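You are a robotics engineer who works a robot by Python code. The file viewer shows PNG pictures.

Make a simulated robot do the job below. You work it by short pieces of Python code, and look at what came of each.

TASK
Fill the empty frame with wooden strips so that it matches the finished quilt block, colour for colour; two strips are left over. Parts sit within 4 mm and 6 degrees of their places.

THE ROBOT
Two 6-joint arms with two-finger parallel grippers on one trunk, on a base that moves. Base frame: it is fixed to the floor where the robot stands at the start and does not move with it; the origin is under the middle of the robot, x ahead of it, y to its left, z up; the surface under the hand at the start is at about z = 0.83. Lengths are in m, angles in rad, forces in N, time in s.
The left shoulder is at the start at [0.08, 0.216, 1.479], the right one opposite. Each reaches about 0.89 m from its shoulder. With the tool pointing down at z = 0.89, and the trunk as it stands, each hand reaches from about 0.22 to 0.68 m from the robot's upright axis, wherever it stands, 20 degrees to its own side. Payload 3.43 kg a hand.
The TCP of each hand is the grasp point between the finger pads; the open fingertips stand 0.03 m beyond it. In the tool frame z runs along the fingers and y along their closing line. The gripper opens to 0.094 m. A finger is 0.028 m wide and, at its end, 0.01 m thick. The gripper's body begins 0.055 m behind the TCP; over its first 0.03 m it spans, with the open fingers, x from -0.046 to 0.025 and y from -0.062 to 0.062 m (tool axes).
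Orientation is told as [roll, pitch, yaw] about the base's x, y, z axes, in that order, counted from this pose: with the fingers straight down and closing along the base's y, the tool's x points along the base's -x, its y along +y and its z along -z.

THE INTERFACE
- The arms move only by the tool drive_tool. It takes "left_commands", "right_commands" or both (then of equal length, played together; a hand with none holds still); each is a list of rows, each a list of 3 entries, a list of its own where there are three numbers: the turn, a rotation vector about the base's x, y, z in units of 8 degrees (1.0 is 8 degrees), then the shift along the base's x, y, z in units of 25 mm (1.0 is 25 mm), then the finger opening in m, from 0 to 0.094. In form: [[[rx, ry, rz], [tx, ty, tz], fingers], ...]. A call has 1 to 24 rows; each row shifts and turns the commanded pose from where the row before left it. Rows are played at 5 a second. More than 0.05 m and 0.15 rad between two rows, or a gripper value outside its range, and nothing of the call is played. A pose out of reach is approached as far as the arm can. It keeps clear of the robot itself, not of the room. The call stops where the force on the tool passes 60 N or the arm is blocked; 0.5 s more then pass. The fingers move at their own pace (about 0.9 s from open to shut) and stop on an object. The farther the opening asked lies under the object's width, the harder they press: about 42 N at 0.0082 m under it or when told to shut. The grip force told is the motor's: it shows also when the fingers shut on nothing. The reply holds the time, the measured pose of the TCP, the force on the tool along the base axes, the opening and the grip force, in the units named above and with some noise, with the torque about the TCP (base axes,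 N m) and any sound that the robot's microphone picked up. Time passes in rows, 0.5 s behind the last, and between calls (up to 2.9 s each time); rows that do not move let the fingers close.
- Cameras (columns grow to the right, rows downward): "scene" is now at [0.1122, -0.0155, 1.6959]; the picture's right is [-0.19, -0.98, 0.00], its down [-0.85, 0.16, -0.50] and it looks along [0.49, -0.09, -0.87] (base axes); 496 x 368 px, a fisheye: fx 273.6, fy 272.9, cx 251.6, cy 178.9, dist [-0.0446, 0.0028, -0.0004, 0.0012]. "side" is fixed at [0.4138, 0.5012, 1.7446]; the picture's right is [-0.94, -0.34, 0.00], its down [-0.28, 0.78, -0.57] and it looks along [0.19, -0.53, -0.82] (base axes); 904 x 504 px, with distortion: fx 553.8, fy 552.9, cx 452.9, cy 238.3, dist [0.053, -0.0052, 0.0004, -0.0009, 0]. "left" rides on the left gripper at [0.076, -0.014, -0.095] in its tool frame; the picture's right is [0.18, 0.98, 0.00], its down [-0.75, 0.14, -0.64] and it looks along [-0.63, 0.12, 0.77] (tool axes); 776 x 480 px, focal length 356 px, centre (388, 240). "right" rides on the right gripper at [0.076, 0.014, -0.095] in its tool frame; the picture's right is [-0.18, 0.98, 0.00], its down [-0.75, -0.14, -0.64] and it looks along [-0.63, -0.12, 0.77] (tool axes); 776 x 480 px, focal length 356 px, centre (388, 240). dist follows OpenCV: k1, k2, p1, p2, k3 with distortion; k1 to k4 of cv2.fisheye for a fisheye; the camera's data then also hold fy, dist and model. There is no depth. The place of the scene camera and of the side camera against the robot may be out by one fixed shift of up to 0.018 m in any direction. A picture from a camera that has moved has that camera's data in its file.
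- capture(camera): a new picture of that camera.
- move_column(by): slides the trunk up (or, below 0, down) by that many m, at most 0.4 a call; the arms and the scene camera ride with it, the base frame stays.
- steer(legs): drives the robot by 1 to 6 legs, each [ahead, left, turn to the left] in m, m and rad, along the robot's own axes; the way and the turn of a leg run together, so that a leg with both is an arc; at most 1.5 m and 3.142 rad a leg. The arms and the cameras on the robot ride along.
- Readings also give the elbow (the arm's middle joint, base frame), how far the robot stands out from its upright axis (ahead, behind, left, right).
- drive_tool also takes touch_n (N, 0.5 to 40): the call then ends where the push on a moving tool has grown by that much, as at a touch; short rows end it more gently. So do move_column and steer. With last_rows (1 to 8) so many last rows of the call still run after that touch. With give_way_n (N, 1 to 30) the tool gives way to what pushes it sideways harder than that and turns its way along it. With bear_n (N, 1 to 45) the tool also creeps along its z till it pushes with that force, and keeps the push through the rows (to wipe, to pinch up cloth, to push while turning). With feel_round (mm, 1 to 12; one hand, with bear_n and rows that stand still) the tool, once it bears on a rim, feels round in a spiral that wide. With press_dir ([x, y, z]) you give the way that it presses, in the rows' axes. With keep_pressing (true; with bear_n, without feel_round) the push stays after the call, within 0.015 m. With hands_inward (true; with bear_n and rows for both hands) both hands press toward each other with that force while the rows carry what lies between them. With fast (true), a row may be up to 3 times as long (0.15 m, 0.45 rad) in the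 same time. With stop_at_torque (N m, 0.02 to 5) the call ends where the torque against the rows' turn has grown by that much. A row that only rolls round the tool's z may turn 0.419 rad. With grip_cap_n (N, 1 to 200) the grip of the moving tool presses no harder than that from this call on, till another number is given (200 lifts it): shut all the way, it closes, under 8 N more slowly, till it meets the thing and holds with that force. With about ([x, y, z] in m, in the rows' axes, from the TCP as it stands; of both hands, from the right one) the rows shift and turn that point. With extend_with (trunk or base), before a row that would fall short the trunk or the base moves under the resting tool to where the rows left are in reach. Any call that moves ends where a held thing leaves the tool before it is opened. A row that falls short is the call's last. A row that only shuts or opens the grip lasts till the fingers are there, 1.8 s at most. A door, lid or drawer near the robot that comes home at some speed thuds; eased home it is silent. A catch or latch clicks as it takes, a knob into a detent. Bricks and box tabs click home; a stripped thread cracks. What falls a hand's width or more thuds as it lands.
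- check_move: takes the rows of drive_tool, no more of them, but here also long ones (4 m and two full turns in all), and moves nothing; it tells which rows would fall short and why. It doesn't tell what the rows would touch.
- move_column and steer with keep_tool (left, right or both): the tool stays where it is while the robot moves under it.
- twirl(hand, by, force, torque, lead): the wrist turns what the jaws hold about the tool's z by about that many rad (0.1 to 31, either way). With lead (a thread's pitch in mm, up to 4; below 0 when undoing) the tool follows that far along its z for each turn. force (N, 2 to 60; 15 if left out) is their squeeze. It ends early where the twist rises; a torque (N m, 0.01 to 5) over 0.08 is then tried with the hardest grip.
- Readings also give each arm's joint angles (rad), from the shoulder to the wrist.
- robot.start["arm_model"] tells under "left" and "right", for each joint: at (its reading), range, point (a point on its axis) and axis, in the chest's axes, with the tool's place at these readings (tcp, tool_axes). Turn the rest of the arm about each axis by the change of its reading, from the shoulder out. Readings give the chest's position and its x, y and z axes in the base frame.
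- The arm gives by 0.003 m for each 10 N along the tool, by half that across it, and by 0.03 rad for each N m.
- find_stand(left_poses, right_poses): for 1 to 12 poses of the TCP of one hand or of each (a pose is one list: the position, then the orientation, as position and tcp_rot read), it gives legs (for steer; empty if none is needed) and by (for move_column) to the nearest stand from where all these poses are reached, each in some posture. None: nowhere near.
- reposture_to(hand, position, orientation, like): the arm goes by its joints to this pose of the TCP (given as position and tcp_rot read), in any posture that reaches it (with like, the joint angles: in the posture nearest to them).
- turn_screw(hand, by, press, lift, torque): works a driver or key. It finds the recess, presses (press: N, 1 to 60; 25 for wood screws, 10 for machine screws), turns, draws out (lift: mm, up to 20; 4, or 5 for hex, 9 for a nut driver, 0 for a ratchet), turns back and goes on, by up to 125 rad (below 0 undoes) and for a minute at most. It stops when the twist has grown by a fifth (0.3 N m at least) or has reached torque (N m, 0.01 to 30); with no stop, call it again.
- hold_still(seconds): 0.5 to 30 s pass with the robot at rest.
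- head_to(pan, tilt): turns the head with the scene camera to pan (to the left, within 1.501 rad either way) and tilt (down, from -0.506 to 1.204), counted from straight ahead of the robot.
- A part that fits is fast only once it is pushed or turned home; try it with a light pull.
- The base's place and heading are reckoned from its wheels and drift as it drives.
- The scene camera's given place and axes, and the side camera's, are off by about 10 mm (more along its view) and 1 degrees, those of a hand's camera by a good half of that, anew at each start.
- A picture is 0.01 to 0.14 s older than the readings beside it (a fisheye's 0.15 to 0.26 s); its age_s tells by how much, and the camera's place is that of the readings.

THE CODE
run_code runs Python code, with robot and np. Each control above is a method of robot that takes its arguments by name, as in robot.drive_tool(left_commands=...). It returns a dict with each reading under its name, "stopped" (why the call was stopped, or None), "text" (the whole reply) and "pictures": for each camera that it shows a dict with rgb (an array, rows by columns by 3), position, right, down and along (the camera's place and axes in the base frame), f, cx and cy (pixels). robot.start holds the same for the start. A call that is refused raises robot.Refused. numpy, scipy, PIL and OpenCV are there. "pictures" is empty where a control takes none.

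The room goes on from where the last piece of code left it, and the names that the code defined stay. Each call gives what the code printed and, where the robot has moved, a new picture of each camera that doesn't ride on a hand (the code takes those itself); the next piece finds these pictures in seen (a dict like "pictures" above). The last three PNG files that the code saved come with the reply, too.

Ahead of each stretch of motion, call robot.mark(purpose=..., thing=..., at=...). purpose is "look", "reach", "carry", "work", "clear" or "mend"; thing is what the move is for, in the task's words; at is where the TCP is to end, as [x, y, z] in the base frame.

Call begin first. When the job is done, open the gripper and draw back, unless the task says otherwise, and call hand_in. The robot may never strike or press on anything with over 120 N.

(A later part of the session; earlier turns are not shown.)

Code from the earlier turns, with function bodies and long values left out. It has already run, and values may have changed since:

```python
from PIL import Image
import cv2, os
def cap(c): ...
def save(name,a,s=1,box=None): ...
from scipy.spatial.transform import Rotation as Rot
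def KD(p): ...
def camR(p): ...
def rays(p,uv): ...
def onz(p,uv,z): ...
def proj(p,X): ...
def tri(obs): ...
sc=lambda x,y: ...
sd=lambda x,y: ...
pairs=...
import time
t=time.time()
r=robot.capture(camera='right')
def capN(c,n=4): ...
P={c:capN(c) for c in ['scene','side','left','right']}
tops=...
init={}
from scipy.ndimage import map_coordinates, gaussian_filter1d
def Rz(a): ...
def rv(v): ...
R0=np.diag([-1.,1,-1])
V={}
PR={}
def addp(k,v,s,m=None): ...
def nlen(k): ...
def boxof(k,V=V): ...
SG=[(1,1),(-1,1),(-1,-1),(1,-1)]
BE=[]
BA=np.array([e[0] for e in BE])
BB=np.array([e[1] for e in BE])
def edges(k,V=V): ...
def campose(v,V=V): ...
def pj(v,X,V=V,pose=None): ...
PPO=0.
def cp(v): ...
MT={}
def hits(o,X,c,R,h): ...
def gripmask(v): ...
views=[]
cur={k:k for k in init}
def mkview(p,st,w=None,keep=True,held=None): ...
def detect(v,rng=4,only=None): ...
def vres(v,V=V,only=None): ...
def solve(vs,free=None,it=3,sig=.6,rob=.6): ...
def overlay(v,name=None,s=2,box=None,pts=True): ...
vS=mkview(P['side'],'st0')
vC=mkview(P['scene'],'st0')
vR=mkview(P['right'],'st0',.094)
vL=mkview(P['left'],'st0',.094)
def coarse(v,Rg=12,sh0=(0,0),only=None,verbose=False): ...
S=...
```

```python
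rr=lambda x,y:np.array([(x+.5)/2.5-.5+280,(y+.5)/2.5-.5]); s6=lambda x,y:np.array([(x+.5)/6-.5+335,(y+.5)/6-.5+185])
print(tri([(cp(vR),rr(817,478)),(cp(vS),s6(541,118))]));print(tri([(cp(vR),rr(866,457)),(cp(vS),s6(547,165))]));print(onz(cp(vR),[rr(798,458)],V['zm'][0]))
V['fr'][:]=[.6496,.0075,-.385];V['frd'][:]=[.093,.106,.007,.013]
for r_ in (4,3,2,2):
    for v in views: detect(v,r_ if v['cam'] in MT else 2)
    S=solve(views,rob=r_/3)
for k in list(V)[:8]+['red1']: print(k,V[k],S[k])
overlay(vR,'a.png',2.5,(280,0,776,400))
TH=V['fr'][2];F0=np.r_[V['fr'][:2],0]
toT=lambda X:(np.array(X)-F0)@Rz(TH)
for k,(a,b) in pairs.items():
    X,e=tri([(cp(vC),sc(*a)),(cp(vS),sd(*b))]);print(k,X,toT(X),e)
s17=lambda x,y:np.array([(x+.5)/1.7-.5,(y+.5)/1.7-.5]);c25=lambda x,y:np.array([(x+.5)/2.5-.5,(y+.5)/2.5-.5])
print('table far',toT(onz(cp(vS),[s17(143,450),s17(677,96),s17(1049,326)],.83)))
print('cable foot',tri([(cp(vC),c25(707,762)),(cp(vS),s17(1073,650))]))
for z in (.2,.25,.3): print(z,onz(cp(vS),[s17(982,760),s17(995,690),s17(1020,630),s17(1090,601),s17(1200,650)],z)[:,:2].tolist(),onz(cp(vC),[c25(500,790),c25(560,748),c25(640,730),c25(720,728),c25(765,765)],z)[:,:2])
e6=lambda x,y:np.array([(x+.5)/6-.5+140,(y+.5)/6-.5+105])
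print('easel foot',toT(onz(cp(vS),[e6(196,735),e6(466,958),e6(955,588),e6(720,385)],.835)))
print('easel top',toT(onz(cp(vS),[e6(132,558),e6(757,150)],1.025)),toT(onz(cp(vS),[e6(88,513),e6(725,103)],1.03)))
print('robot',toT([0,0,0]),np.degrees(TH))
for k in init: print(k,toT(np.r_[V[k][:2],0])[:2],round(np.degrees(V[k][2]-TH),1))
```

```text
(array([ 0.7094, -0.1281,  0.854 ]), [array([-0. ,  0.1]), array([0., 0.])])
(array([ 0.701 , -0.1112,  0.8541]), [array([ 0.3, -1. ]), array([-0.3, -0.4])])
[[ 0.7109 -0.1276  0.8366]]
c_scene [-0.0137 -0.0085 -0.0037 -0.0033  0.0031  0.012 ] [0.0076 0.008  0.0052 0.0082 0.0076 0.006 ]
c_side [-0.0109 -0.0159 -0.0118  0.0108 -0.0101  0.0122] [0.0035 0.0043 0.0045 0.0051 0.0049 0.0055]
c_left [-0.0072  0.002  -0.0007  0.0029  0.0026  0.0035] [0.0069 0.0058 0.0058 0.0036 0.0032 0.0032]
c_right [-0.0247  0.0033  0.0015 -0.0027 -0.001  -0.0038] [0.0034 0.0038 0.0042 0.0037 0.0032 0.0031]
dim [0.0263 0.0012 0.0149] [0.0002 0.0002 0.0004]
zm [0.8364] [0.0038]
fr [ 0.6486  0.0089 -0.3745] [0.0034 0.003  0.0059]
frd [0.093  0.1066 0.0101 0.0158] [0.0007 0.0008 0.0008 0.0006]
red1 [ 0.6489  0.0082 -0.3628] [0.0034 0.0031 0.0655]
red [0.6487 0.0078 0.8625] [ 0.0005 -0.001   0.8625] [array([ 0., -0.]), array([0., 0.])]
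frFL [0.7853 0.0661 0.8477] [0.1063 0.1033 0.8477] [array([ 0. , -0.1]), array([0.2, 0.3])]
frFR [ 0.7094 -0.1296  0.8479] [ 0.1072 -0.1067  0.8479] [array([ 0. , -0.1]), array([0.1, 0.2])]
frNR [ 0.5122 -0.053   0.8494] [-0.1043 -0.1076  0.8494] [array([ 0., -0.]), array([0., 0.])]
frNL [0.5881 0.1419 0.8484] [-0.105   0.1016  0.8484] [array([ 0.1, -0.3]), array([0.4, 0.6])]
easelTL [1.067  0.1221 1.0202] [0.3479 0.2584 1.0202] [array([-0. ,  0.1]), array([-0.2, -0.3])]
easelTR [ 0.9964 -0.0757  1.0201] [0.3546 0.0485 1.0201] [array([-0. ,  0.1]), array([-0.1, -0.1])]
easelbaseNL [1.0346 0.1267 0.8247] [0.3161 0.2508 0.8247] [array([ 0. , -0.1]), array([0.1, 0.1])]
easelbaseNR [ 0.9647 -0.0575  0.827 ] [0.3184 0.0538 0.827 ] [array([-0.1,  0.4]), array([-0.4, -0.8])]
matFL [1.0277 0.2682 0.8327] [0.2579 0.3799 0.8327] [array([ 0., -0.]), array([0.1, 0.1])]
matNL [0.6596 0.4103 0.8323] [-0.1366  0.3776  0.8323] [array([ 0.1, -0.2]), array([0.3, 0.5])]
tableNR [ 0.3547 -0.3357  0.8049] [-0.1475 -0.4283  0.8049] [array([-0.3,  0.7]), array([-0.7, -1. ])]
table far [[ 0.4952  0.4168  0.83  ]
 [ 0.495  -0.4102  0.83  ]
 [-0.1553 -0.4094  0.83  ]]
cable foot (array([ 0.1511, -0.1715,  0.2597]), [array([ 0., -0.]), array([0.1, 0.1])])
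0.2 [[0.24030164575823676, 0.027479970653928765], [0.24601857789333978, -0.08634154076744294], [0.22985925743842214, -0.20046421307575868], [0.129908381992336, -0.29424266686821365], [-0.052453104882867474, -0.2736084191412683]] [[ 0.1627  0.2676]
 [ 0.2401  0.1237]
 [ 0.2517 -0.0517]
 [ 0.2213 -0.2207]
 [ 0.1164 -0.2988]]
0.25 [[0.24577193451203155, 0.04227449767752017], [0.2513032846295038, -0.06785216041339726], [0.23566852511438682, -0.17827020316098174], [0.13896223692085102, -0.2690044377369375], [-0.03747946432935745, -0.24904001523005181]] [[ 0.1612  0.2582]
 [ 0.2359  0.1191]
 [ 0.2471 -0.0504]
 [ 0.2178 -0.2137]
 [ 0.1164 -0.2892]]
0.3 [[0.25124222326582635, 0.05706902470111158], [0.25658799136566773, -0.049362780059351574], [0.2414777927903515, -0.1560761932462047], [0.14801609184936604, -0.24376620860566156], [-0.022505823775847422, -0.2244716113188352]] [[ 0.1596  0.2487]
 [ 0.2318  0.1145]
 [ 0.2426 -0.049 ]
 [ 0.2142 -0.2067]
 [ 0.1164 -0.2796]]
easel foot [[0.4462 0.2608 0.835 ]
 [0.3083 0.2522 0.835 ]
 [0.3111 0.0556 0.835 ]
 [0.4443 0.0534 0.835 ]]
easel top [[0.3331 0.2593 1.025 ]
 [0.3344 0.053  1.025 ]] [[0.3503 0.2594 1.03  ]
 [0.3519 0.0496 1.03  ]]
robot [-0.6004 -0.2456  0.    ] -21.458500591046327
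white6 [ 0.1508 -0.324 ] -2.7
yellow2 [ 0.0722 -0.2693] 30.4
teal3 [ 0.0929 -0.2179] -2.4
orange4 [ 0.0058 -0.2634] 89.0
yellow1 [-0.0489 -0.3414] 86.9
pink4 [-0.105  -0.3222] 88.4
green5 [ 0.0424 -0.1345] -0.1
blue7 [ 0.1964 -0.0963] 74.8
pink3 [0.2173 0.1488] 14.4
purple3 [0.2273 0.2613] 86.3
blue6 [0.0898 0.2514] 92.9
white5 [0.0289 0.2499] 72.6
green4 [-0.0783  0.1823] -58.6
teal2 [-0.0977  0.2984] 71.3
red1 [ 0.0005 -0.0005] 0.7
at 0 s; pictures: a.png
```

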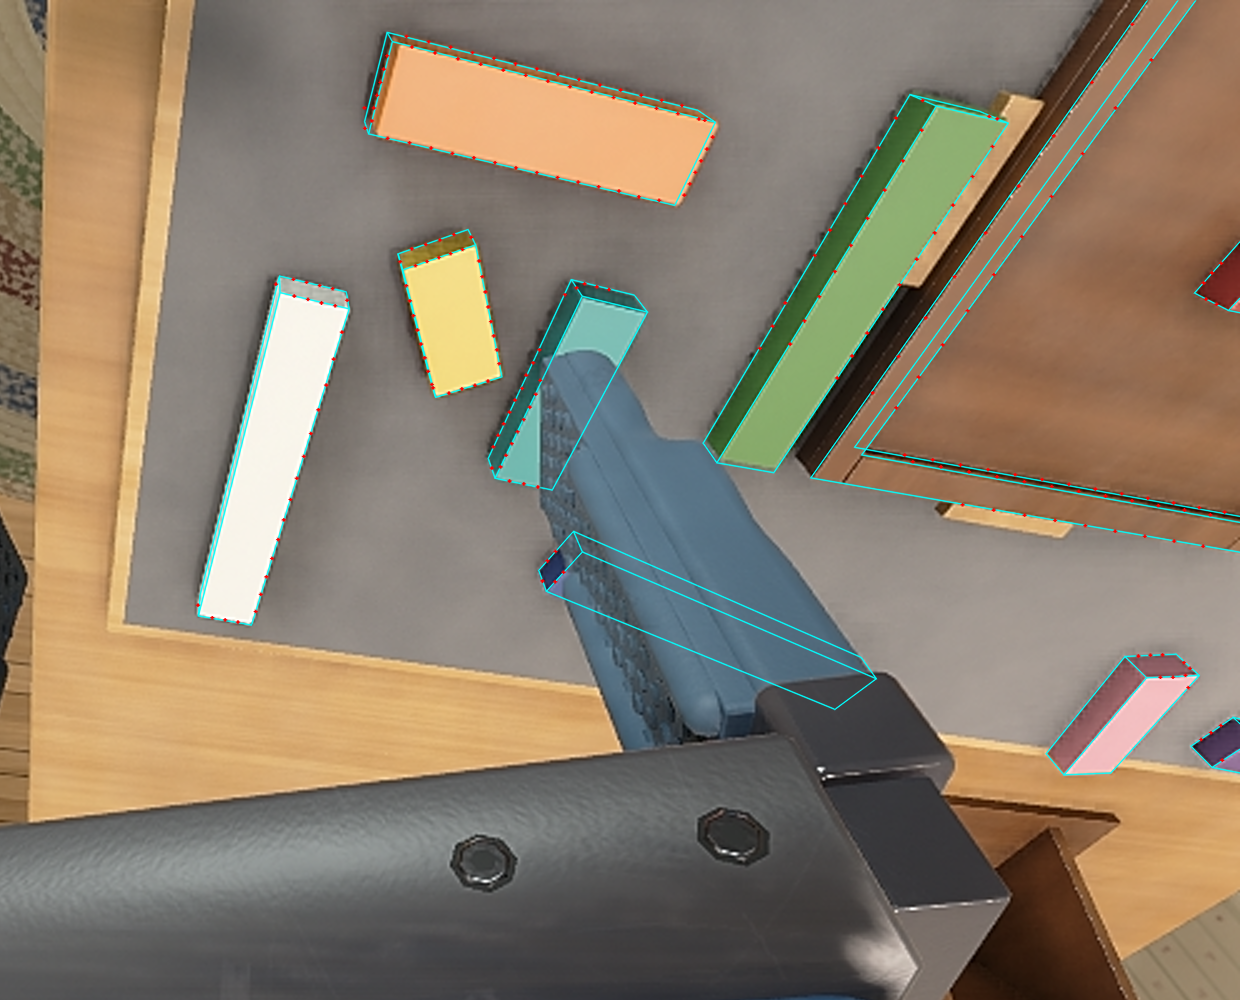

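```python
AM=robot.start['arm_model'];JI=[0,1,3,4,5,6]
def fk(h,q,full=False):
    m=AM[h];R=np.eye(3);t=np.zeros(3);pts=[];ax=[]
    for i in range(7):
        a=np.array(m['axis'][i]);p=np.array(m['point'][i]);pts.append(R@p+t);ax.append(R@a)
        if i==2: continue
        Q=rv(a/np.linalg.norm(a)*(q[i]-m['at'][i]));t=t+R@(p-Q@p);R=R@Q
    X=R@np.array(m['tcp'])+t;Rt=R@np.array(m['tool_axes']).T
    return (X,Rt,np.array(pts),np.array(ax)) if full else (X,Rt)
def lg(R): return Rot.from_matrix(R).as_rotvec()
def ik(h,X,R,stand,q0=None,lim=True):
    S=Rz(stand[2]);X=S.T@(np.array(X)-[stand[0],stand[1],stand[3]]);R=S.T@R
    q=np.array(AM[h]['at'] if q0 is None else q0,float);rg=np.array(AM[h]['range'])
    for _ in range(80):
        x,r,pts,ax=fk(h,q,True);e=np.r_[X-x,.2*lg(R@r.T)]
        if np.linalg.norm(e)<1e-5: break
        J=np.array([np.r_[np.cross(ax[i],x-pts[i]),.2*ax[i]] for i in JI]).T
        d=np.linalg.solve(J.T@J+1e-4*np.eye(6),J.T@e);d*=min(1,.4/abs(d).max());q[JI]+=d
        if lim: q=np.clip(q,rg[:,0],rg[:,1])
    return q,np.linalg.norm(e)
frT=lambda X:np.array(X,float)@Rz(TH).T+F0
X,e=tri([(cp(vC),c25(738,668)),(cp(vS),s17(938,592))]);print('cabinet foot',toT(X),e, toT(onz(cp(vC),[c25(738,668),c25(420,605)],0.005)))
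X,e=tri([(cp(vC),c25(212,320)),(cp(vL),np.array([425,325]))]);print('chair',toT(X),e)
for z in (.85,.9,.95,1.): print(z,toT(onz(cp(vC),[c25(212,320),c25(282,188)],z)).tolist(),toT(onz(cp(vL),[(425,325)],z)))
for q4 in (.035,.1,.2,.3): 
    pts=fk('left',[0,1,0,q4,0,0,0],True)[2];print(q4,np.linalg.norm(pts[5]-pts[1]))
for dz in (-.05,-.08,-.11):
    st=[*frT([-.445,0,0])[:2],TH,1.4777+dz]
    print('dz',dz)
    for k in ['yellow1','pink4','white6','blue7','red1','pink3','purple3','teal2','green4']:
        h='left' if toT(np.r_[V[k][:2],0])[1]>0.01 else 'right'
        print(' ',k,[(z,np.round(ik(h,np.r_[V[k][:2],z],Rz(TH)@R0,st,lim=False)[0][[3,5]],2).tolist(),round(ik(h,np.r_[V[k][:2],z],Rz(TH)@R0,st,lim=False)[1],3)) for z in (.868,.92,.96)])
```

```text
cabinet foot [-0.1299 -0.413  -0.0344] [array([-0.4,  1. ]), array([-1.2, -1.7])] [[-0.1315 -0.41    0.005 ]
 [-0.1361  0.4251  0.005 ]]
chair [0.1164 0.756  0.7602] [array([4.6, 7. ]), array([ 6.4, 23.3])]
0.85 [[0.0944843128514836, 0.7191989666109748, 0.8500000000000001], [0.478820087826436, 0.7734287460642367, 0.85]] [[-0.0338  0.6227  0.85  ]]
0.9 [[0.05957749076879787, 0.6631794869789035, 0.9], [0.42086911601522436, 0.7141577368092793, 0.9]] [[-0.0871  0.579   0.9   ]]
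0.95 [[0.024670668686112018, 0.6071600073468322, 0.95], [0.36291814420401297, 0.6548867275543221, 0.95]] [[-0.1405  0.5354  0.95  ]]
1.0 [[-0.010236153396573876, 0.5511405277147607, 1.0], [0.30496717239280124, 0.5956157182993645, 1.0]] [[-0.1939  0.4917  1.    ]]
0.035 0.6810560218190791
0.1 0.6827212543958054
0.2 0.6838808166800755
0.3 0.6833383199215973
dz -0.05
  yellow1 [(0.868, [1.76, -1.71], np.float64(0.0)), (0.92, [1.91, -1.88], np.float64(0.0)), (0.96, [2.0, -2.0], np.float64(0.0))]
  pink4 [(0.868, [1.92, -1.71], np.float64(0.0)), (0.92, [2.07, -1.88], np.float64(0.0)), (0.96, [2.17, -2.01], np.float64(0.0))]
  white6 [(0.868, [0.98, -1.5], np.float64(0.0)), (0.92, [1.17, -1.68], np.float64(0.0)), (0.96, [1.29, -1.8], np.float64(0.0))]
  blue7 [(0.868, [0.54, -1.31], np.float64(0.0)), (0.92, [0.86, -1.54], np.float64(0.0)), (0.96, [1.01, -1.68], np.float64(0.0))]
  red1 [(0.868, [1.48, -1.67], np.float64(0.0)), (0.92, [1.63, -1.83], np.float64(0.0)), (0.96, [1.73, -1.95], np.float64(0.0))]
  pink3 [(0.868, [0.22, -1.14], np.float64(0.001)), (0.92, [0.75, -1.49], np.float64(0.0)), (0.96, [0.92, -1.64], np.float64(0.0))]
  purple3 [(0.868, [0.03, -1.04], np.float64(0.008)), (0.92, [0.66, -1.45], np.float64(0.0)), (0.96, [0.85, -1.61], np.float64(0.0))]
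  teal2 [(0.868, [1.92, -1.71], np.float64(0.0)), (0.92, [2.07, -1.88], np.float64(0.0)), (0.96, [2.17, -2.01], np.float64(0.0))]
  green4 [(0.868, [1.9, -1.71], np.float64(0.0)), (0.92, [2.05, -1.88], np.float64(0.0)), (0.96, [2.15, -2.01], np.float64(0.0))]
dz -0.08
  yellow1 [(0.868, [1.85, -1.81], np.float64(0.0)), (0.92, [1.98, -1.97], np.float64(0.0)), (0.96, [2.07, -2.1], np.float64(0.0))]
  pink4 [(0.868, [2.01, -1.8], np.float64(0.0)), (0.92, [2.15, -1.97], np.float64(0.0)), (0.96, [2.24, -2.11], np.float64(0.0))]
  white6 [(0.868, [1.1, -1.6], np.float64(0.0)), (0.92, [1.26, -1.77], np.float64(0.0)), (0.96, [1.36, -1.88], np.float64(0.0))]
  blue7 [(0.868, [0.75, -1.46], np.float64(0.0)), (0.92, [0.97, -1.65], np.float64(0.0)), (0.96, [1.09, -1.77], np.float64(0.0))]
  red1 [(0.868, [1.57, -1.76], np.float64(0.0)), (0.92, [1.7, -1.92], np.float64(0.0)), (0.96, [1.79, -2.04], np.float64(0.0))]
  pink3 [(0.868, [0.62, -1.39], np.float64(0.0)), (0.92, [0.88, -1.61], np.float64(0.0)), (0.96, [1.01, -1.73], np.float64(0.0))]
  purple3 [(0.868, [0.49, -1.33], np.float64(0.0)), (0.92, [0.81, -1.57], np.float64(0.0)), (0.96, [0.95, -1.71], np.float64(0.0))]
  teal2 [(0.868, [2.01, -1.8], np.float64(0.0)), (0.92, [2.15, -1.97], np.float64(0.0)), (0.96, [2.24, -2.11], np.float64(0.0))]
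  green4 [(0.868, [1.99, -1.81], np.float64(0.0)), (0.92, [2.13, -1.98], np.float64(0.0)), (0.96, [2.22, -2.11], np.float64(0.0))]
dz -0.11
  yellow1 [(0.868, [1.93, -1.9], np.float64(0.0)), (0.92, [2.05, -2.07], np.float64(0.0)), (0.96, [2.13, -2.2], np.float64(0.0))]
  pink4 [(0.868, [2.09, -1.9], np.float64(0.0)), (0.92, [2.22, -2.08], np.float64(0.0)), (0.96, [2.3, -2.22], np.float64(0.0))]
  white6 [(0.868, [1.2, -1.7], np.float64(0.0)), (0.92, [1.33, -1.85], np.float64(0.0)), (0.96, [1.42, -1.96], np.float64(0.0))]
  blue7 [(0.868, [0.89, -1.57], np.float64(0.0)), (0.92, [1.07, -1.74], np.float64(0.0)), (0.96, [1.17, -1.85], np.float64(0.0))]
  red1 [(0.868, [1.65, -1.85], np.float64(0.0)), (0.92, [1.77, -2.01], np.float64(0.0)), (0.96, [1.85, -2.12], np.float64(0.0))]
  pink3 [(0.868, [0.79, -1.53], np.float64(0.0)), (0.92, [0.98, -1.7], np.float64(0.0)), (0.96, [1.09, -1.82], np.float64(0.0))]
  purple3 [(0.868, [0.71, -1.49], np.float64(0.0)), (0.92, [0.92, -1.68], np.float64(0.0)), (0.96, [1.03, -1.79], np.float64(0.0))]
  teal2 [(0.868, [2.09, -1.9], np.float64(0.0)), (0.92, [2.22, -2.08], np.float64(0.0)), (0.96, [2.31, -2.22], np.float64(0.0))]
  green4 [(0.868, [2.07, -1.9], np.float64(0.0)), (0.92, [2.2, -2.08], np.float64(0.0)), (0.96, [2.28, -2.22], np.float64(0.0))]
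at 0 s; pictures: none, as the robot has not moved
```

```python
tl=np.radians(30);ec=np.array([.41,.155,.94]);eup=np.array([-np.sin(tl),0,np.cos(tl)])
EC=frT([ec+a*.093*eup+[0,b*.093,0] for a,b in SG])
def lookscore(h,q,st):
    x,r=fk(h,q);S=Rz(st[2]);x=S@x+[st[0],st[1],st[3]];r=S@r;t,M=MT[h]
    u=pj(vL,EC,pose=(x+r@t,r@M));return x,r,u
mk=cv2.dilate(gripmask(vL),np.ones((15,15),np.uint8))
for dz in (0,-.07):
  st=[*frT([-.445,0,0])[:2],TH,1.4777+dz]
  for q7 in (-2.6,-2,-1.5,-1,0,1,1.5,2,2.6):
    best=None
    for q1 in np.arange(-.4,.5,.07):
      for q2 in np.arange(.8,1.5,.08):
        for pit in np.arange(0,1.1,.12):
            q=[q1,q2,0,.45,0,-(q2+.45)+pit,q7];x,r,u=lookscore('left',q,st)
            if x[2]<1.11 or u.min()<25 or u[:,0].max()>750 or u[:,1].max()>400: continue
            g=np.array([u[0]*a*b+u[1]*(1-a)*b+u[2]*(1-a)*(1-b)+u[3]*a*(1-b) for a in np.linspace(0,1,5) for b in np.linspace(0,1,7)]).astype(int)
            if mk[g[:,1],g[:,0]].any(): continue
            ar=cv2.contourArea(u.astype(np.float32),True)
            cam=toT(x+r@MT['left'][0])
            if (cam-ec)@[np.cos(tl),0,np.sin(tl)]<0: continue
            if best is None or abs(ar)>best[0]: best=(abs(ar),np.array(q),toT(x),u.round().tolist(),pit)
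    print(dz,q7,best)
```

```text
0 -2.6 (13356.408263886813, array([ 0.02,  1.28,  0.  ,  0.45,  0.  , -1.37, -2.6 ]), array([0.384 , 0.2306, 1.2317]), [[300.0, 146.0], [344.0, 63.0], [446.0, 158.0], [445.0, 256.0]], np.float64(0.36))
0 -2 (10394.331233690755, array([ 0.02,  1.36,  0.  ,  0.45,  0.  , -1.45, -2.  ]), array([0.3861, 0.2307, 1.2859]), [[257.0, 71.0], [321.0, 26.0], [360.0, 157.0], [327.0, 232.0]], np.float64(0.36))
0 -1.5 (8649.1792748117, array([ 0.02,  1.2 ,  0.  ,  0.45,  0.  , -1.41, -1.5 ]), array([0.3539, 0.23  , 1.1704]), [[355.0, 53.0], [416.0, 27.0], [372.0, 180.0], [312.0, 263.0]], np.float64(0.24))
0 -1 (5882.685063202283, array([ 0.23,  1.44,  0.  ,  0.45,  0.  , -1.53, -1.  ]), array([0.3644, 0.3865, 1.3402]), [[184.0, 45.0], [254.0, 44.0], [170.0, 120.0], [76.0, 153.0]], np.float64(0.36))
0 0 (5388.755731837184, array([-0.05,  1.36,  0.  ,  0.45,  0.  , -1.69,  0.  ]), array([0.3377, 0.1804, 1.2742]), [[465.0, 59.0], [431.0, 85.0], [297.0, 65.0], [254.0, 27.0]], np.float64(0.12))
0 1 (10948.8359256275, array([-0.26,  1.12,  0.  ,  0.45,  0.  , -0.85,  1.  ]), array([0.403 , 0.0112, 1.1622]), [[736.0, 354.0], [648.0, 210.0], [595.0, 47.0], [676.0, 115.0]], np.float64(0.72))
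0 1.5 (8510.991401016829, array([-0.19,  1.2 ,  0.  ,  0.45,  0.  , -1.41,  1.5 ]), array([0.3412, 0.0797, 1.1704]), [[415.0, 280.0], [369.0, 191.0], [351.0, 36.0], [408.0, 72.0]], np.float64(0.24))
0 2 (10879.608343698084, array([-0.19,  1.28,  0.  ,  0.45,  0.  , -1.37,  2.  ]), array([0.3706, 0.074 , 1.2317]), [[382.0, 272.0], [361.0, 184.0], [420.0, 58.0], [475.0, 117.0]], np.float64(0.36))
0 2.6 (20389.433887512365, array([-0.12,  1.2 ,  0.  ,  0.45,  0.  , -1.29,  2.6 ]), array([0.3723, 0.1267, 1.1777]), [[288.0, 235.0], [300.0, 123.0], [445.0, 43.0], [501.0, 137.0]], np.float64(0.36))
-0.07 -2.6 (14394.064177095075, array([ 0.02,  1.36,  0.  ,  0.45,  0.  , -1.45, -2.6 ]), array([0.3862, 0.2307, 1.216 ]), [[299.0, 152.0], [344.0, 64.0], [449.0, 162.0], [449.0, 264.0]], np.float64(0.36))
-0.07 -2 (10743.627821500879, array([ 0.02,  1.44,  0.  ,  0.45,  0.  , -1.53, -2.  ]), array([0.384 , 0.2306, 1.2702]), [[261.0, 73.0], [325.0, 26.0], [365.0, 160.0], [331.0, 238.0]], np.float64(0.36))
-0.07 -1.5 (9543.600316421827, array([ 0.02,  1.28,  0.  ,  0.45,  0.  , -1.49, -1.5 ]), array([0.3605, 0.2302, 1.1544]), [[348.0, 59.0], [415.0, 30.0], [370.0, 186.0], [306.0, 276.0]], np.float64(0.24))
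-0.07 -1 (5074.7786779621965, array([-0.05,  1.44,  0.  ,  0.45,  0.  , -1.89, -1.  ]), array([0.311 , 0.1818, 1.257 ]), [[489.0, 37.0], [508.0, 65.0], [410.0, 164.0], [353.0, 186.0]], np.float64(0.0))
-0.07 0 (5066.368068328593, array([-0.19,  1.36,  0.  ,  0.45,  0.  , -1.57,  0.  ]), array([0.3497, 0.0781, 1.2087]), [[653.0, 31.0], [550.0, 54.0], [388.0, 52.0], [377.0, 29.0]], np.float64(0.24))
-0.07 1 (11221.611455553793, array([-0.26,  1.28,  0.  ,  0.45,  0.  , -1.13,  1.  ]), array([0.401 , 0.0117, 1.1843]), [[704.0, 307.0], [612.0, 194.0], [555.0, 47.0], [639.0, 91.0]], np.float64(0.6))
-0.07 1.5 (8897.772472805227, array([-0.19,  1.36,  0.  ,  0.45,  0.  , -1.57,  1.5 ]), array([0.3497, 0.078 , 1.2087]), [[429.0, 257.0], [382.0, 179.0], [369.0, 32.0], [429.0, 61.0]], np.float64(0.24))
-0.07 2 (11610.53237226489, array([-0.19,  1.36,  0.  ,  0.45,  0.  , -1.45,  2.  ]), array([0.3728, 0.0736, 1.216 ]), [[379.0, 281.0], [359.0, 188.0], [418.0, 60.0], [476.0, 122.0]], np.float64(0.36))
-0.07 2.6 (17979.71336399656, array([ 0.16,  1.44,  0.  ,  0.45,  0.  , -1.53,  2.6 ]), array([0.3746, 0.335 , 1.2702]), [[510.0, 147.0], [482.0, 61.0], [639.0, 29.0], [732.0, 111.0]], np.float64(0.36))
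at 0 s; pictures: none, as the robot has not moved
```

```python
goal=frT([-.447,0,0])[:2];th=TH
Vm=np.array([[np.sin(th),-(1-np.cos(th))],[1-np.cos(th),np.sin(th)]])/th
leg=[*np.linalg.solve(Vm,goal),th];print(goal,leg)
robot.mark(purpose='reach',thing='wooden strips and frame',at=(Rz(th)@[.55,-.32,1.058]+[*goal,0]).tolist())
last=robot.steer(legs=[[float(x) for x in leg]]);print(last['text'])
P1={c:capN(c,3) for c in ['scene','left','right']}
save('c.png',np.vstack([P1['left']['rgb'],P1['right']['rgb']]))
```

```text
[0.2326 0.1724] [np.float64(0.19761217378821705), np.float64(0.21398171972811836), np.float64(-0.37452148785490763)]
clock: 6.5
left_position: [0.8706, 0.4455, 1.0583]
left_tcp_rot: [0.002, 0.0, -0.349]
left_contact_force: [0.3, -1.1, -0.4]
left_ft_torque: [0.0, 0.03, -0.03]
left_grip_width: 0.094
left_grasp_force: 0.0
left_joint angles: [0.548, 0.499, 0.0, 1.459, 0.0, -1.958, -0.548]
left_elbow: [0.5713, 0.3833, 1.1799]
right_position: [0.6267, -0.3206, 1.0582]
right_tcp_rot: [0.002, -0.002, -0.349]
right_contact_force: [0.2, 0.6, 0.2]
right_ft_torque: [0.03, 0.02, 0.0]
right_grip_width: 0.0939
right_grasp_force: 0.1
right_joint angles: [0.22, 0.41, 0.0, 1.604, 0.0, -2.011, -0.22]
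right_elbow: [0.368, -0.157, 1.1619]
trunk travel left (down, up): [-0.81, 0.03]
robot x, y, heading: [0.2202, 0.1698, -0.352]
stands out: [0.597, 0.377, 0.545, 0.383]
chest position: [0.2181, 0.1673, 1.4794]
chest axes: [[0.94, -0.3413, -0.0003], [0.3413, 0.94, 0.0], [0.0003, -0.0001, 1.0]]
head pan, tilt: [-0.188, 1.045]
stops so far: 1
stopped in leg 1: the robot was blocked (the scanner: something stands in the base's way); the commanded pose is now the measured one
at 7 s; pictures: scene, side, c.png
```

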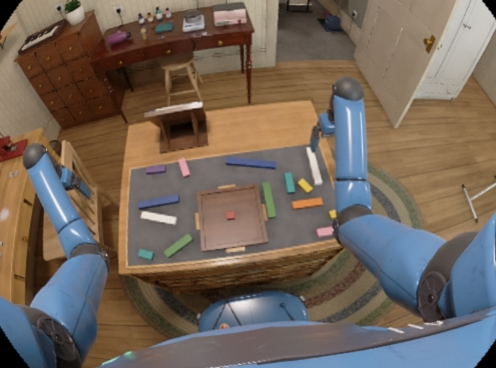

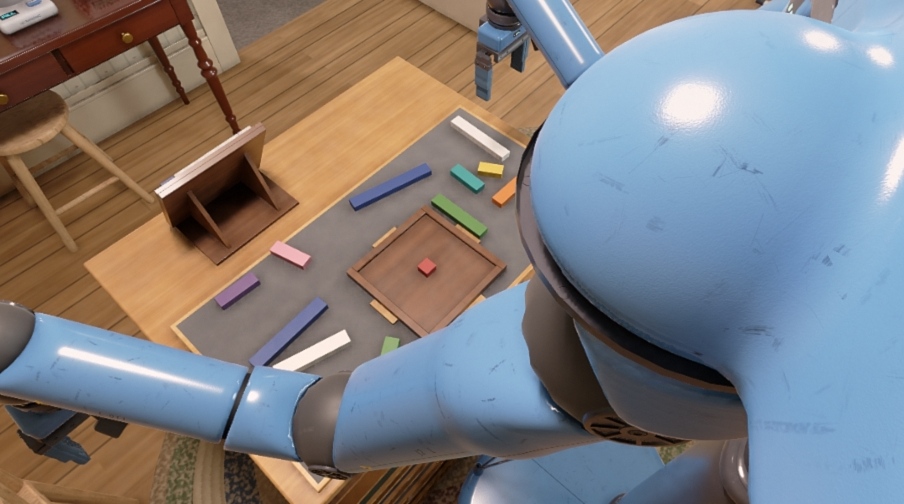

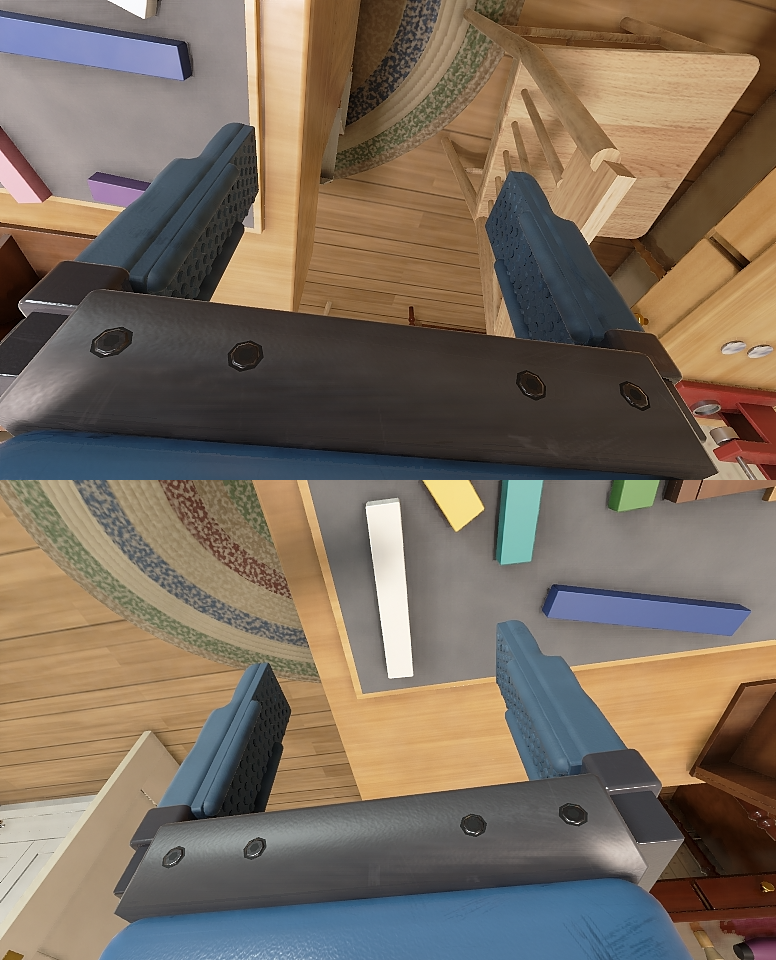

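```python
addp('st1',np.zeros(3),1e-6);addp('st0',np.zeros(3),[.01,.01,.015])
n1=[mkview(P1[c],'st1',.094) for c in ['scene','left','right']];n1[0]['wt']=.3;n1[0]['skip']={'yellow1','pink4'}
for v in n1: coarse(v,5 if v['cam']=='scene' else 14,verbose=True)
solve(views,rob=3)
for r_ in (4,3,2):
    for v in n1: detect(v,r_ if v['cam'] in MT else 2)
    S=solve(views,rob=r_/3)
def report(ks=None):
    for k in ks or list(V)[:8]+['red1','st0']: print(k,V[k],S.get(k))
report()
TH=V['fr'][2];F0=np.r_[V['fr'][:2],0]
Image.fromarray(np.vstack([overlay(n1[1],s=1.6,box=(0,0,776,300)),overlay(n1[2],s=1.6,box=(0,0,776,300))])).save('c.png')
for dz in (-.07,-.085,-.1):
    st=[.2185,.168,-.349,1.4785+dz]
    print('dz',dz,toT([*st[:2],0]))
    for k in ['yellow1','pink4','blue7','red1','pink3','purple3','teal2']:
        h='left' if toT(np.r_[V[k][:2],0])[1]>0.01 else 'right'
        print(' ',k,[(z,np.round(ik(h,np.r_[V[k][:2],z],Rz(TH)@R0,st,lim=False)[0][[3,5]],2).tolist()) for z in (.866,.92,.95)])
```

```text
scene white6 -1 2 5.5
scene yellow2 -1 1 5.3
scene teal3 -1 0 4.5
scene orange4 -1 1 5.1
scene green5 -1 1 3.6
scene blue7 -1 1 3.8
scene pink3 -2 1 5.0
scene purple3 -2 2 3.7
scene blue6 -1 2 3.7
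scene white5 -1 1 5.5
scene green4 -2 1 4.0
scene teal2 -1 2 4.1
scene red1 -1 4 3.3
scene fr -1 4 2.8
left pink3 4 -1 5.2
left purple3 5 -1 4.5
left blue6 4 -4 4.9
left white5 4 -6 4.5
right white6 3 0 5.4
right yellow2 4 -2 5.5
right teal3 4 -1 5.1
right green5 5 -4 4.6
right blue7 2 -1 4.4
c_scene [-0.0198 -0.0096 -0.0045 -0.0029 -0.0037  0.016 ] [0.006  0.0062 0.0043 0.0064 0.0062 0.0049]
c_side [-0.0086 -0.0163 -0.0116  0.0117 -0.0063  0.0117] [0.0031 0.0034 0.0039 0.0042 0.0043 0.0052]
c_left [-0.0059  0.0031  0.0017  0.003   0.0029  0.0035] [0.0055 0.0042 0.0045 0.0035 0.0031 0.003 ]
c_right [-0.0206  0.0069  0.0025 -0.0032 -0.0012 -0.0041] [0.0027 0.0032 0.0036 0.0036 0.0031 0.003 ]
dim [0.0261 0.001  0.015 ] [0.0002 0.0001 0.0003]
zm [0.8361] [0.0036]
fr [ 0.6475  0.014  -0.3711] [0.0029 0.0028 0.0051]
frd [0.093  0.1066 0.0104 0.0161] [0.0006 0.0007 0.0007 0.0005]
red1 [ 0.6477  0.0134 -0.3463] [0.0029 0.0029 0.0651]
st0 [-0.0001  0.0038  0.0029] [0.0018 0.0014 0.0017]
dz -0.07 [-0.4557 -0.012   0.    ]
  yellow1 [(0.866, [1.8, -1.77]), (0.92, [1.95, -1.94]), (0.95, [2.02, -2.03])]
  pink4 [(0.866, [1.96, -1.76]), (0.92, [2.11, -1.94]), (0.95, [2.19, -2.04])]
  blue7 [(0.866, [0.58, -1.35]), (0.92, [0.88, -1.58]), (0.95, [0.98, -1.68])]
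  red1 [(0.866, [1.49, -1.71]), (0.92, [1.64, -1.88]), (0.95, [1.71, -1.96])]
  pink3 [(0.866, [0.31, -1.21]), (0.92, [0.7, -1.5]), (0.95, [0.83, -1.61])]
  purple3 [(0.866, [-0.01, -1.05]), (0.92, [0.57, -1.44]), (0.95, [0.73, -1.57])]
  teal2 [(0.866, [1.93, -1.77]), (0.92, [2.07, -1.94]), (0.95, [2.15, -2.04])]
dz -0.085 [-0.4557 -0.012   0.    ]
  yellow1 [(0.866, [1.85, -1.81]), (0.92, [1.98, -1.98]), (0.95, [2.05, -2.08])]
  pink4 [(0.866, [2.01, -1.81]), (0.92, [2.15, -1.99]), (0.95, [2.22, -2.09])]
  blue7 [(0.866, [0.69, -1.43]), (0.92, [0.93, -1.64]), (0.95, [1.03, -1.73])]
  red1 [(0.866, [1.54, -1.76]), (0.92, [1.68, -1.92]), (0.95, [1.74, -2.01])]
  pink3 [(0.866, [0.37, -1.27]), (0.92, [0.77, -1.56]), (0.95, [0.88, -1.66])]
  purple3 [(0.866, [0.08, -1.12]), (0.92, [0.66, -1.51]), (0.95, [0.79, -1.62])]
  teal2 [(0.866, [1.97, -1.82]), (0.92, [2.11, -1.99]), (0.95, [2.18, -2.09])]
dz -0.1 [-0.4557 -0.012   0.    ]
  yellow1 [(0.866, [1.89, -1.86]), (0.92, [2.02, -2.03]), (0.95, [2.08, -2.13])]
  pink4 [(0.866, [2.05, -1.86]), (0.92, [2.19, -2.04]), (0.95, [2.25, -2.14])]
  blue7 [(0.866, [0.77, -1.49]), (0.92, [0.98, -1.68]), (0.95, [1.07, -1.77])]
  red1 [(0.866, [1.58, -1.8]), (0.92, [1.71, -1.96]), (0.95, [1.77, -2.05])]
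  pink3 [(0.866, [0.54, -1.39]), (0.92, [0.83, -1.61]), (0.95, [0.93, -1.71])]
  purple3 [(0.866, [0.22, -1.22]), (0.92, [0.73, -1.57]), (0.95, [0.85, -1.67])]
  teal2 [(0.866, [2.01, -1.86]), (0.92, [2.15, -2.04]), (0.95, [2.21, -2.14])]
at 7 s; pictures: c.png
```

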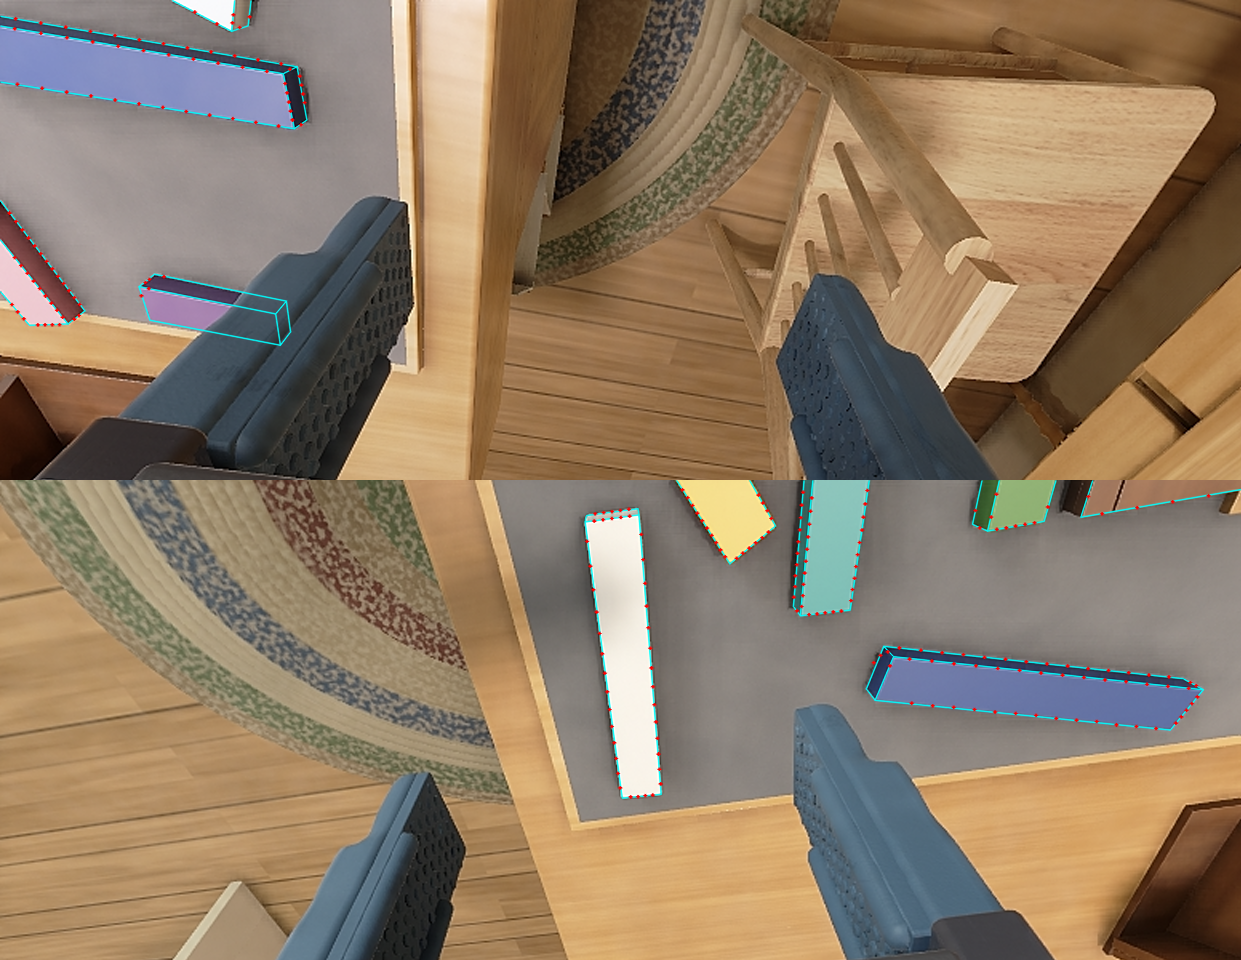

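```python
def tcp_of(p,h):
    t,M=MT[h];R=camR(p)@M.T;return np.array(p['position'])-R@t,R
def pose(h): return tcp_of(cap(h),h)
def rows_from(poses,ws,p0):
    out=[];x,R=p0
    for (x1,R1),w in zip(poses,ws):
        out.append([(lg(R1@R.T)/np.radians(8)).tolist(),((x1-x)/.025).tolist(),float(w)]);x,R=x1,R1
    return out
ST=[.2185,.168,-.349,1.4785]
def fkw(h,q,st=None):
    st=st or ST;x,r=fk(h,q);S_=Rz(st[2]);return S_@x+[st[0],st[1],st[3]],S_@r
print(pose('left'),fkw('left',last['left_joint angles']))
EC=frT([ec+a*.093*eup+[0,b*.093,0] for a,b in SG])
q0=np.array(last['left_joint angles']);qL=np.array([.03,1.25,0,.42,0,-1.36,-1.8])
x,r,u=lookscore('left',qL,ST);print(toT(x),u)
n=18;s=np.arange(1,n+1)/n;s=s-np.sin(2*np.pi*s)/(2*np.pi)*.6
ps=[fkw('left',q0+(qL-q0)*a) for a in s];rowsL=rows_from(ps,[.094]*n,fkw('left',q0))
print(np.array([toT(p[0]) for p in ps]));print(max(np.linalg.norm(r[0])*np.radians(8) for r in rowsL),max(np.linalg.norm(r[1])*.025 for r in rowsL))
print(robot.check_move(left_commands=rowsL))
```

```text
(array([0.8707, 0.4454, 1.0584]), array([[-0.9395,  0.3424, -0.002 ],
       [ 0.3424,  0.9395,  0.0006],
       [ 0.0021, -0.0001, -1.    ]])) (array([0.871 , 0.4449, 1.059 ]), array([[-0.9397,  0.342 ,  0.0003],
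       [ 0.342 ,  0.9397, -0.    ],
       [-0.0003,  0.0001, -1.    ]]))
[0.356  0.2437 1.1992] [[321.695   78.9514]
 [381.0182  33.3528]
 [381.9113 181.0665]
 [341.7059 268.5111]]
[[0.0613 0.4813 1.0605]
 [0.0721 0.4794 1.0625]
 [0.0859 0.4766 1.0651]
 [0.1036 0.4722 1.0689]
 [0.1254 0.4655 1.0741]
 [0.151  0.4558 1.081 ]
 [0.1795 0.4425 1.0899]
 [0.2093 0.4252 1.1006]
 [0.2386 0.4044 1.1129]
 [0.2656 0.381  1.1262]
 [0.2892 0.3564 1.1398]
 [0.3086 0.3321 1.1528]
 [0.3236 0.3098 1.1647]
 [0.3349 0.2905 1.1749]
 [0.3429 0.2747 1.1831]
 [0.3486 0.2622 1.1896]
 [0.3527 0.2523 1.1948]
 [0.356  0.2437 1.1992]]
0.15819910302265883 0.03819651821942988
{'stopped': None, 'text': 'every row is in reach', 'every row is in reach': '', 'pictures': {}}
at 7 s; pictures: scene, side
```

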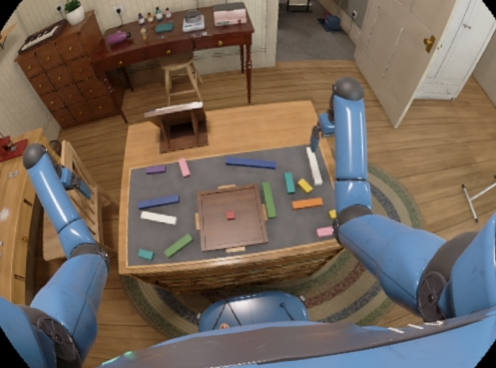

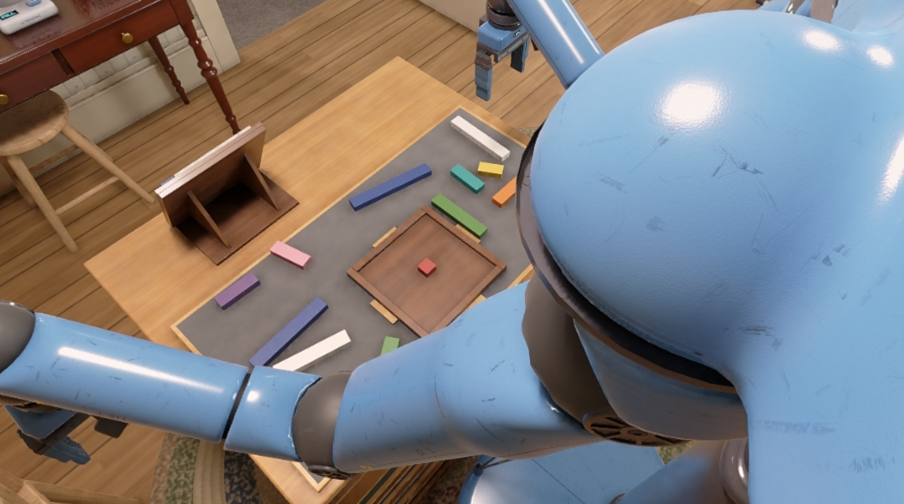

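```python
n=20;s=np.arange(1,n+1)/n;s=s-np.sin(2*np.pi*s)/(2*np.pi)*.6
ps=[fkw('left',q0+(qL-q0)*a) for a in s];rowsL=rows_from(ps,[.094]*n,fkw('left',q0))
robot.mark(purpose='look',thing='finished quilt block',at=ps[-1][0].tolist())
last=robot.drive_tool(left_commands=rowsL);print(last['text'],last['pictures'].keys())
PB=capN('left',5);save('a.png',PB['rgb'],1.6)
print(ps[-1],pose('left'))
```

```text
clock: 11.1
left_position: [1.0679, 0.1127, 1.2002]
left_tcp_rot: [0.305, 0.069, -2.106]
left_contact_force: [-0.6, 0.3, -0.1]
left_ft_torque: [0.0, -0.01, 0.01]
left_grip_width: 0.094
left_grasp_force: 0.1
left_joint angles: [0.03, 1.246, 0.0, 0.431, 0.0, -1.367, -1.799]
left_elbow: [0.7072, 0.2347, 1.398]
right_position: [0.6267, -0.3207, 1.0581]
right_tcp_rot: [0.002, -0.002, -0.349]
right_contact_force: [0.0, -0.1, -0.3]
right_ft_torque: [0.01, 0.01, 0.04]
right_grip_width: 0.0939
right_grasp_force: 0.0
right_joint angles: [0.22, 0.41, 0.0, 1.604, 0.0, -2.011, -0.22]
right_elbow: [0.368, -0.157, 1.1619]
left joints allow a turn about the tool's z of: [1.222, -4.712]
trunk travel left (down, up): [-0.81, 0.03]
robot x, y, heading: [0.2202, 0.1698, -0.352]
stands out: [0.883, 0.377, 0.374, 0.383]
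chest position: [0.2182, 0.1671, 1.4794]
chest axes: [[0.9399, -0.3413, -0.0004], [0.3413, 0.9399, 0.0], [0.0003, -0.0002, 1.0]]
head pan, tilt: [-0.188, 1.045]
stops so far: 1 dict_keys([])
(array([1.0677, 0.112 , 1.1992]), array([[ 0.5108,  0.8093,  0.29  ],
       [ 0.8569, -0.5066, -0.0957],
       [ 0.0695,  0.2974, -0.9522]])) (array([1.0689, 0.1132, 1.1994]), array([[ 0.509 ,  0.8105,  0.29  ],
       [ 0.8579, -0.5051, -0.0941],
       [ 0.0702,  0.2967, -0.9524]]))
at 11 s; pictures: scene, side, a.png
```

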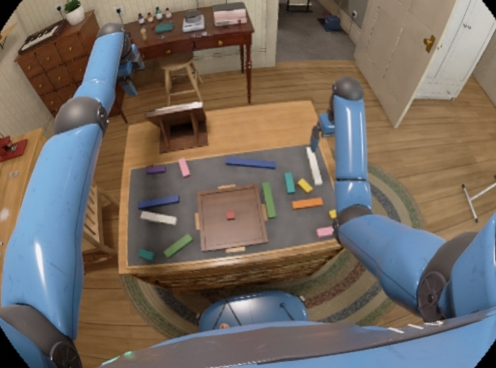

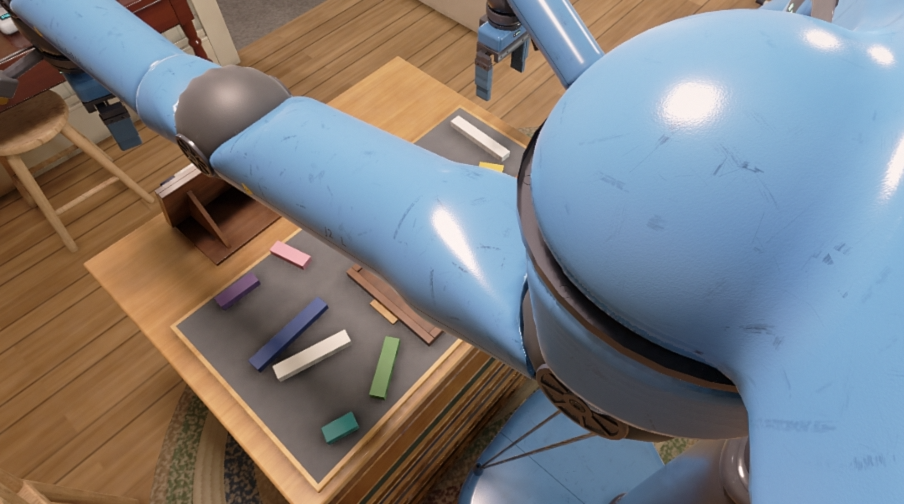

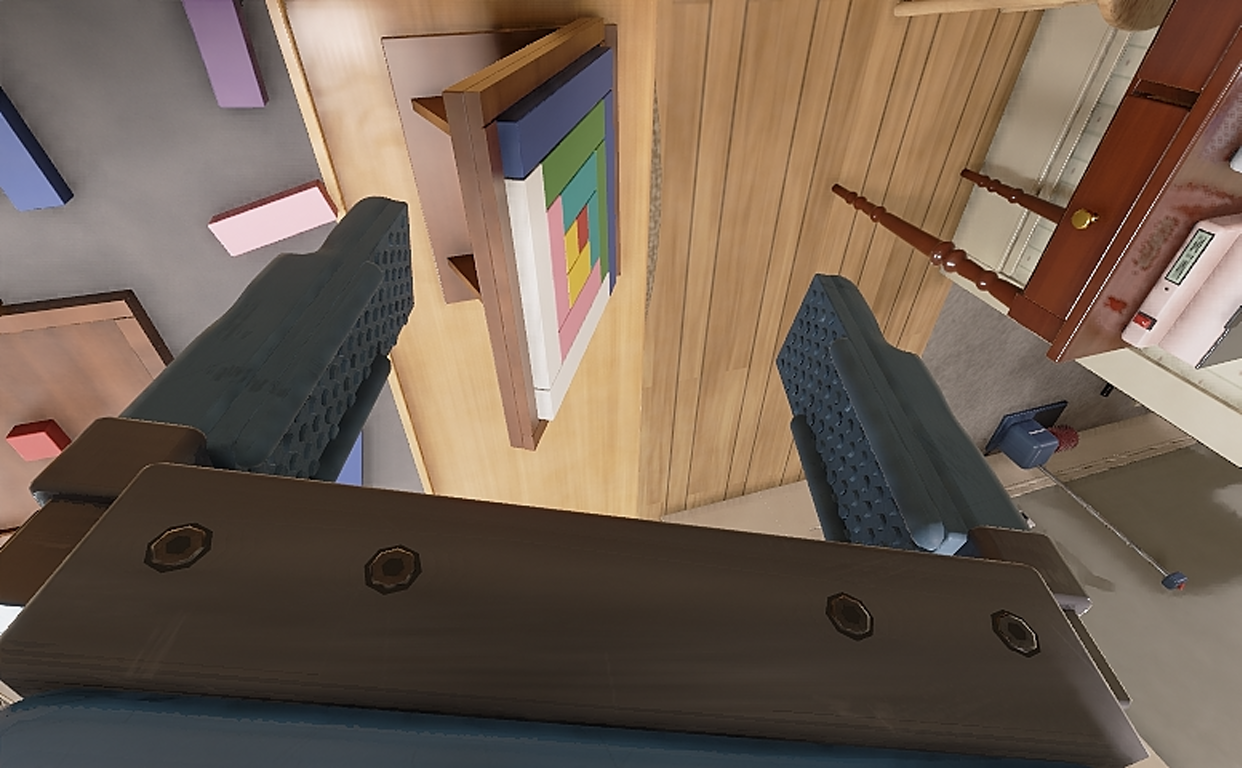

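```python
# viewer faces the easel from the far side: his right is +v (top of this picture), up is the picture's left
src=(np.float32([(553,419),(518,122),(612,48),(615,282)])+.5)/1.6-.5  # TL,TR,BR,BL as seen from the front
Hm=cv2.getPerspectiveTransform(src,np.float32([(50,50),(750,50),(750,750),(50,750)]))
save('b.png',cv2.warpPerspective(PB['rgb'],Hm,(800,800),flags=cv2.INTER_CUBIC));print('orientation kept:',cv2.contourArea(src,True),cv2.contourArea(np.float32([(50,50),(750,50),(750,750),(50,750)]),True))
save('a.png',PB['rgb'],5,(270,15,410,285))
vB=mkview(PB,'st1',.094);coarse(vB,10,verbose=True);solve(views,rob=3)
for r_ in (4,3,2):
    detect(vB,r_);S=solve(views,rob=r_/3)
report();overlay(vB,'c.png',3,(0,0,300,350))
```

```text
orientation kept: 8872.4609375 490000.0
left pink3 -1 0 4.7
left purple3 -2 0 4.5
left blue6 -1 0 4.6
c_scene [-0.0208 -0.0105 -0.0052 -0.0028 -0.0038  0.0162] [0.006  0.0062 0.0042 0.0062 0.0059 0.0047]
c_side [-0.01   -0.0156 -0.013   0.0116 -0.0071  0.0114] [0.0027 0.0033 0.0036 0.0031 0.0034 0.0043]
c_left [-0.0033  0.0017  0.0007  0.0041  0.0026  0.0037] [0.0041 0.0036 0.0041 0.0019 0.0023 0.0026]
c_right [-0.0206  0.008   0.0017 -0.0024 -0.002  -0.0045] [0.0026 0.003  0.0034 0.0031 0.0023 0.0027]
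dim [0.0261 0.001  0.0151] [0.0002 0.0001 0.0003]
zm [0.8363] [0.0034]
fr [ 0.6469  0.0147 -0.3707] [0.0013 0.0016 0.0049]
frd [0.0929 0.1064 0.0105 0.0162] [0.0006 0.0006 0.0007 0.0005]
red1 [ 0.6471  0.0143 -0.3508] [0.0014 0.0016 0.0643]
st0 [0.0004 0.0038 0.0028] [0.0016 0.0012 0.0016]
at 11 s; pictures: b.png, a.png, c.png
```

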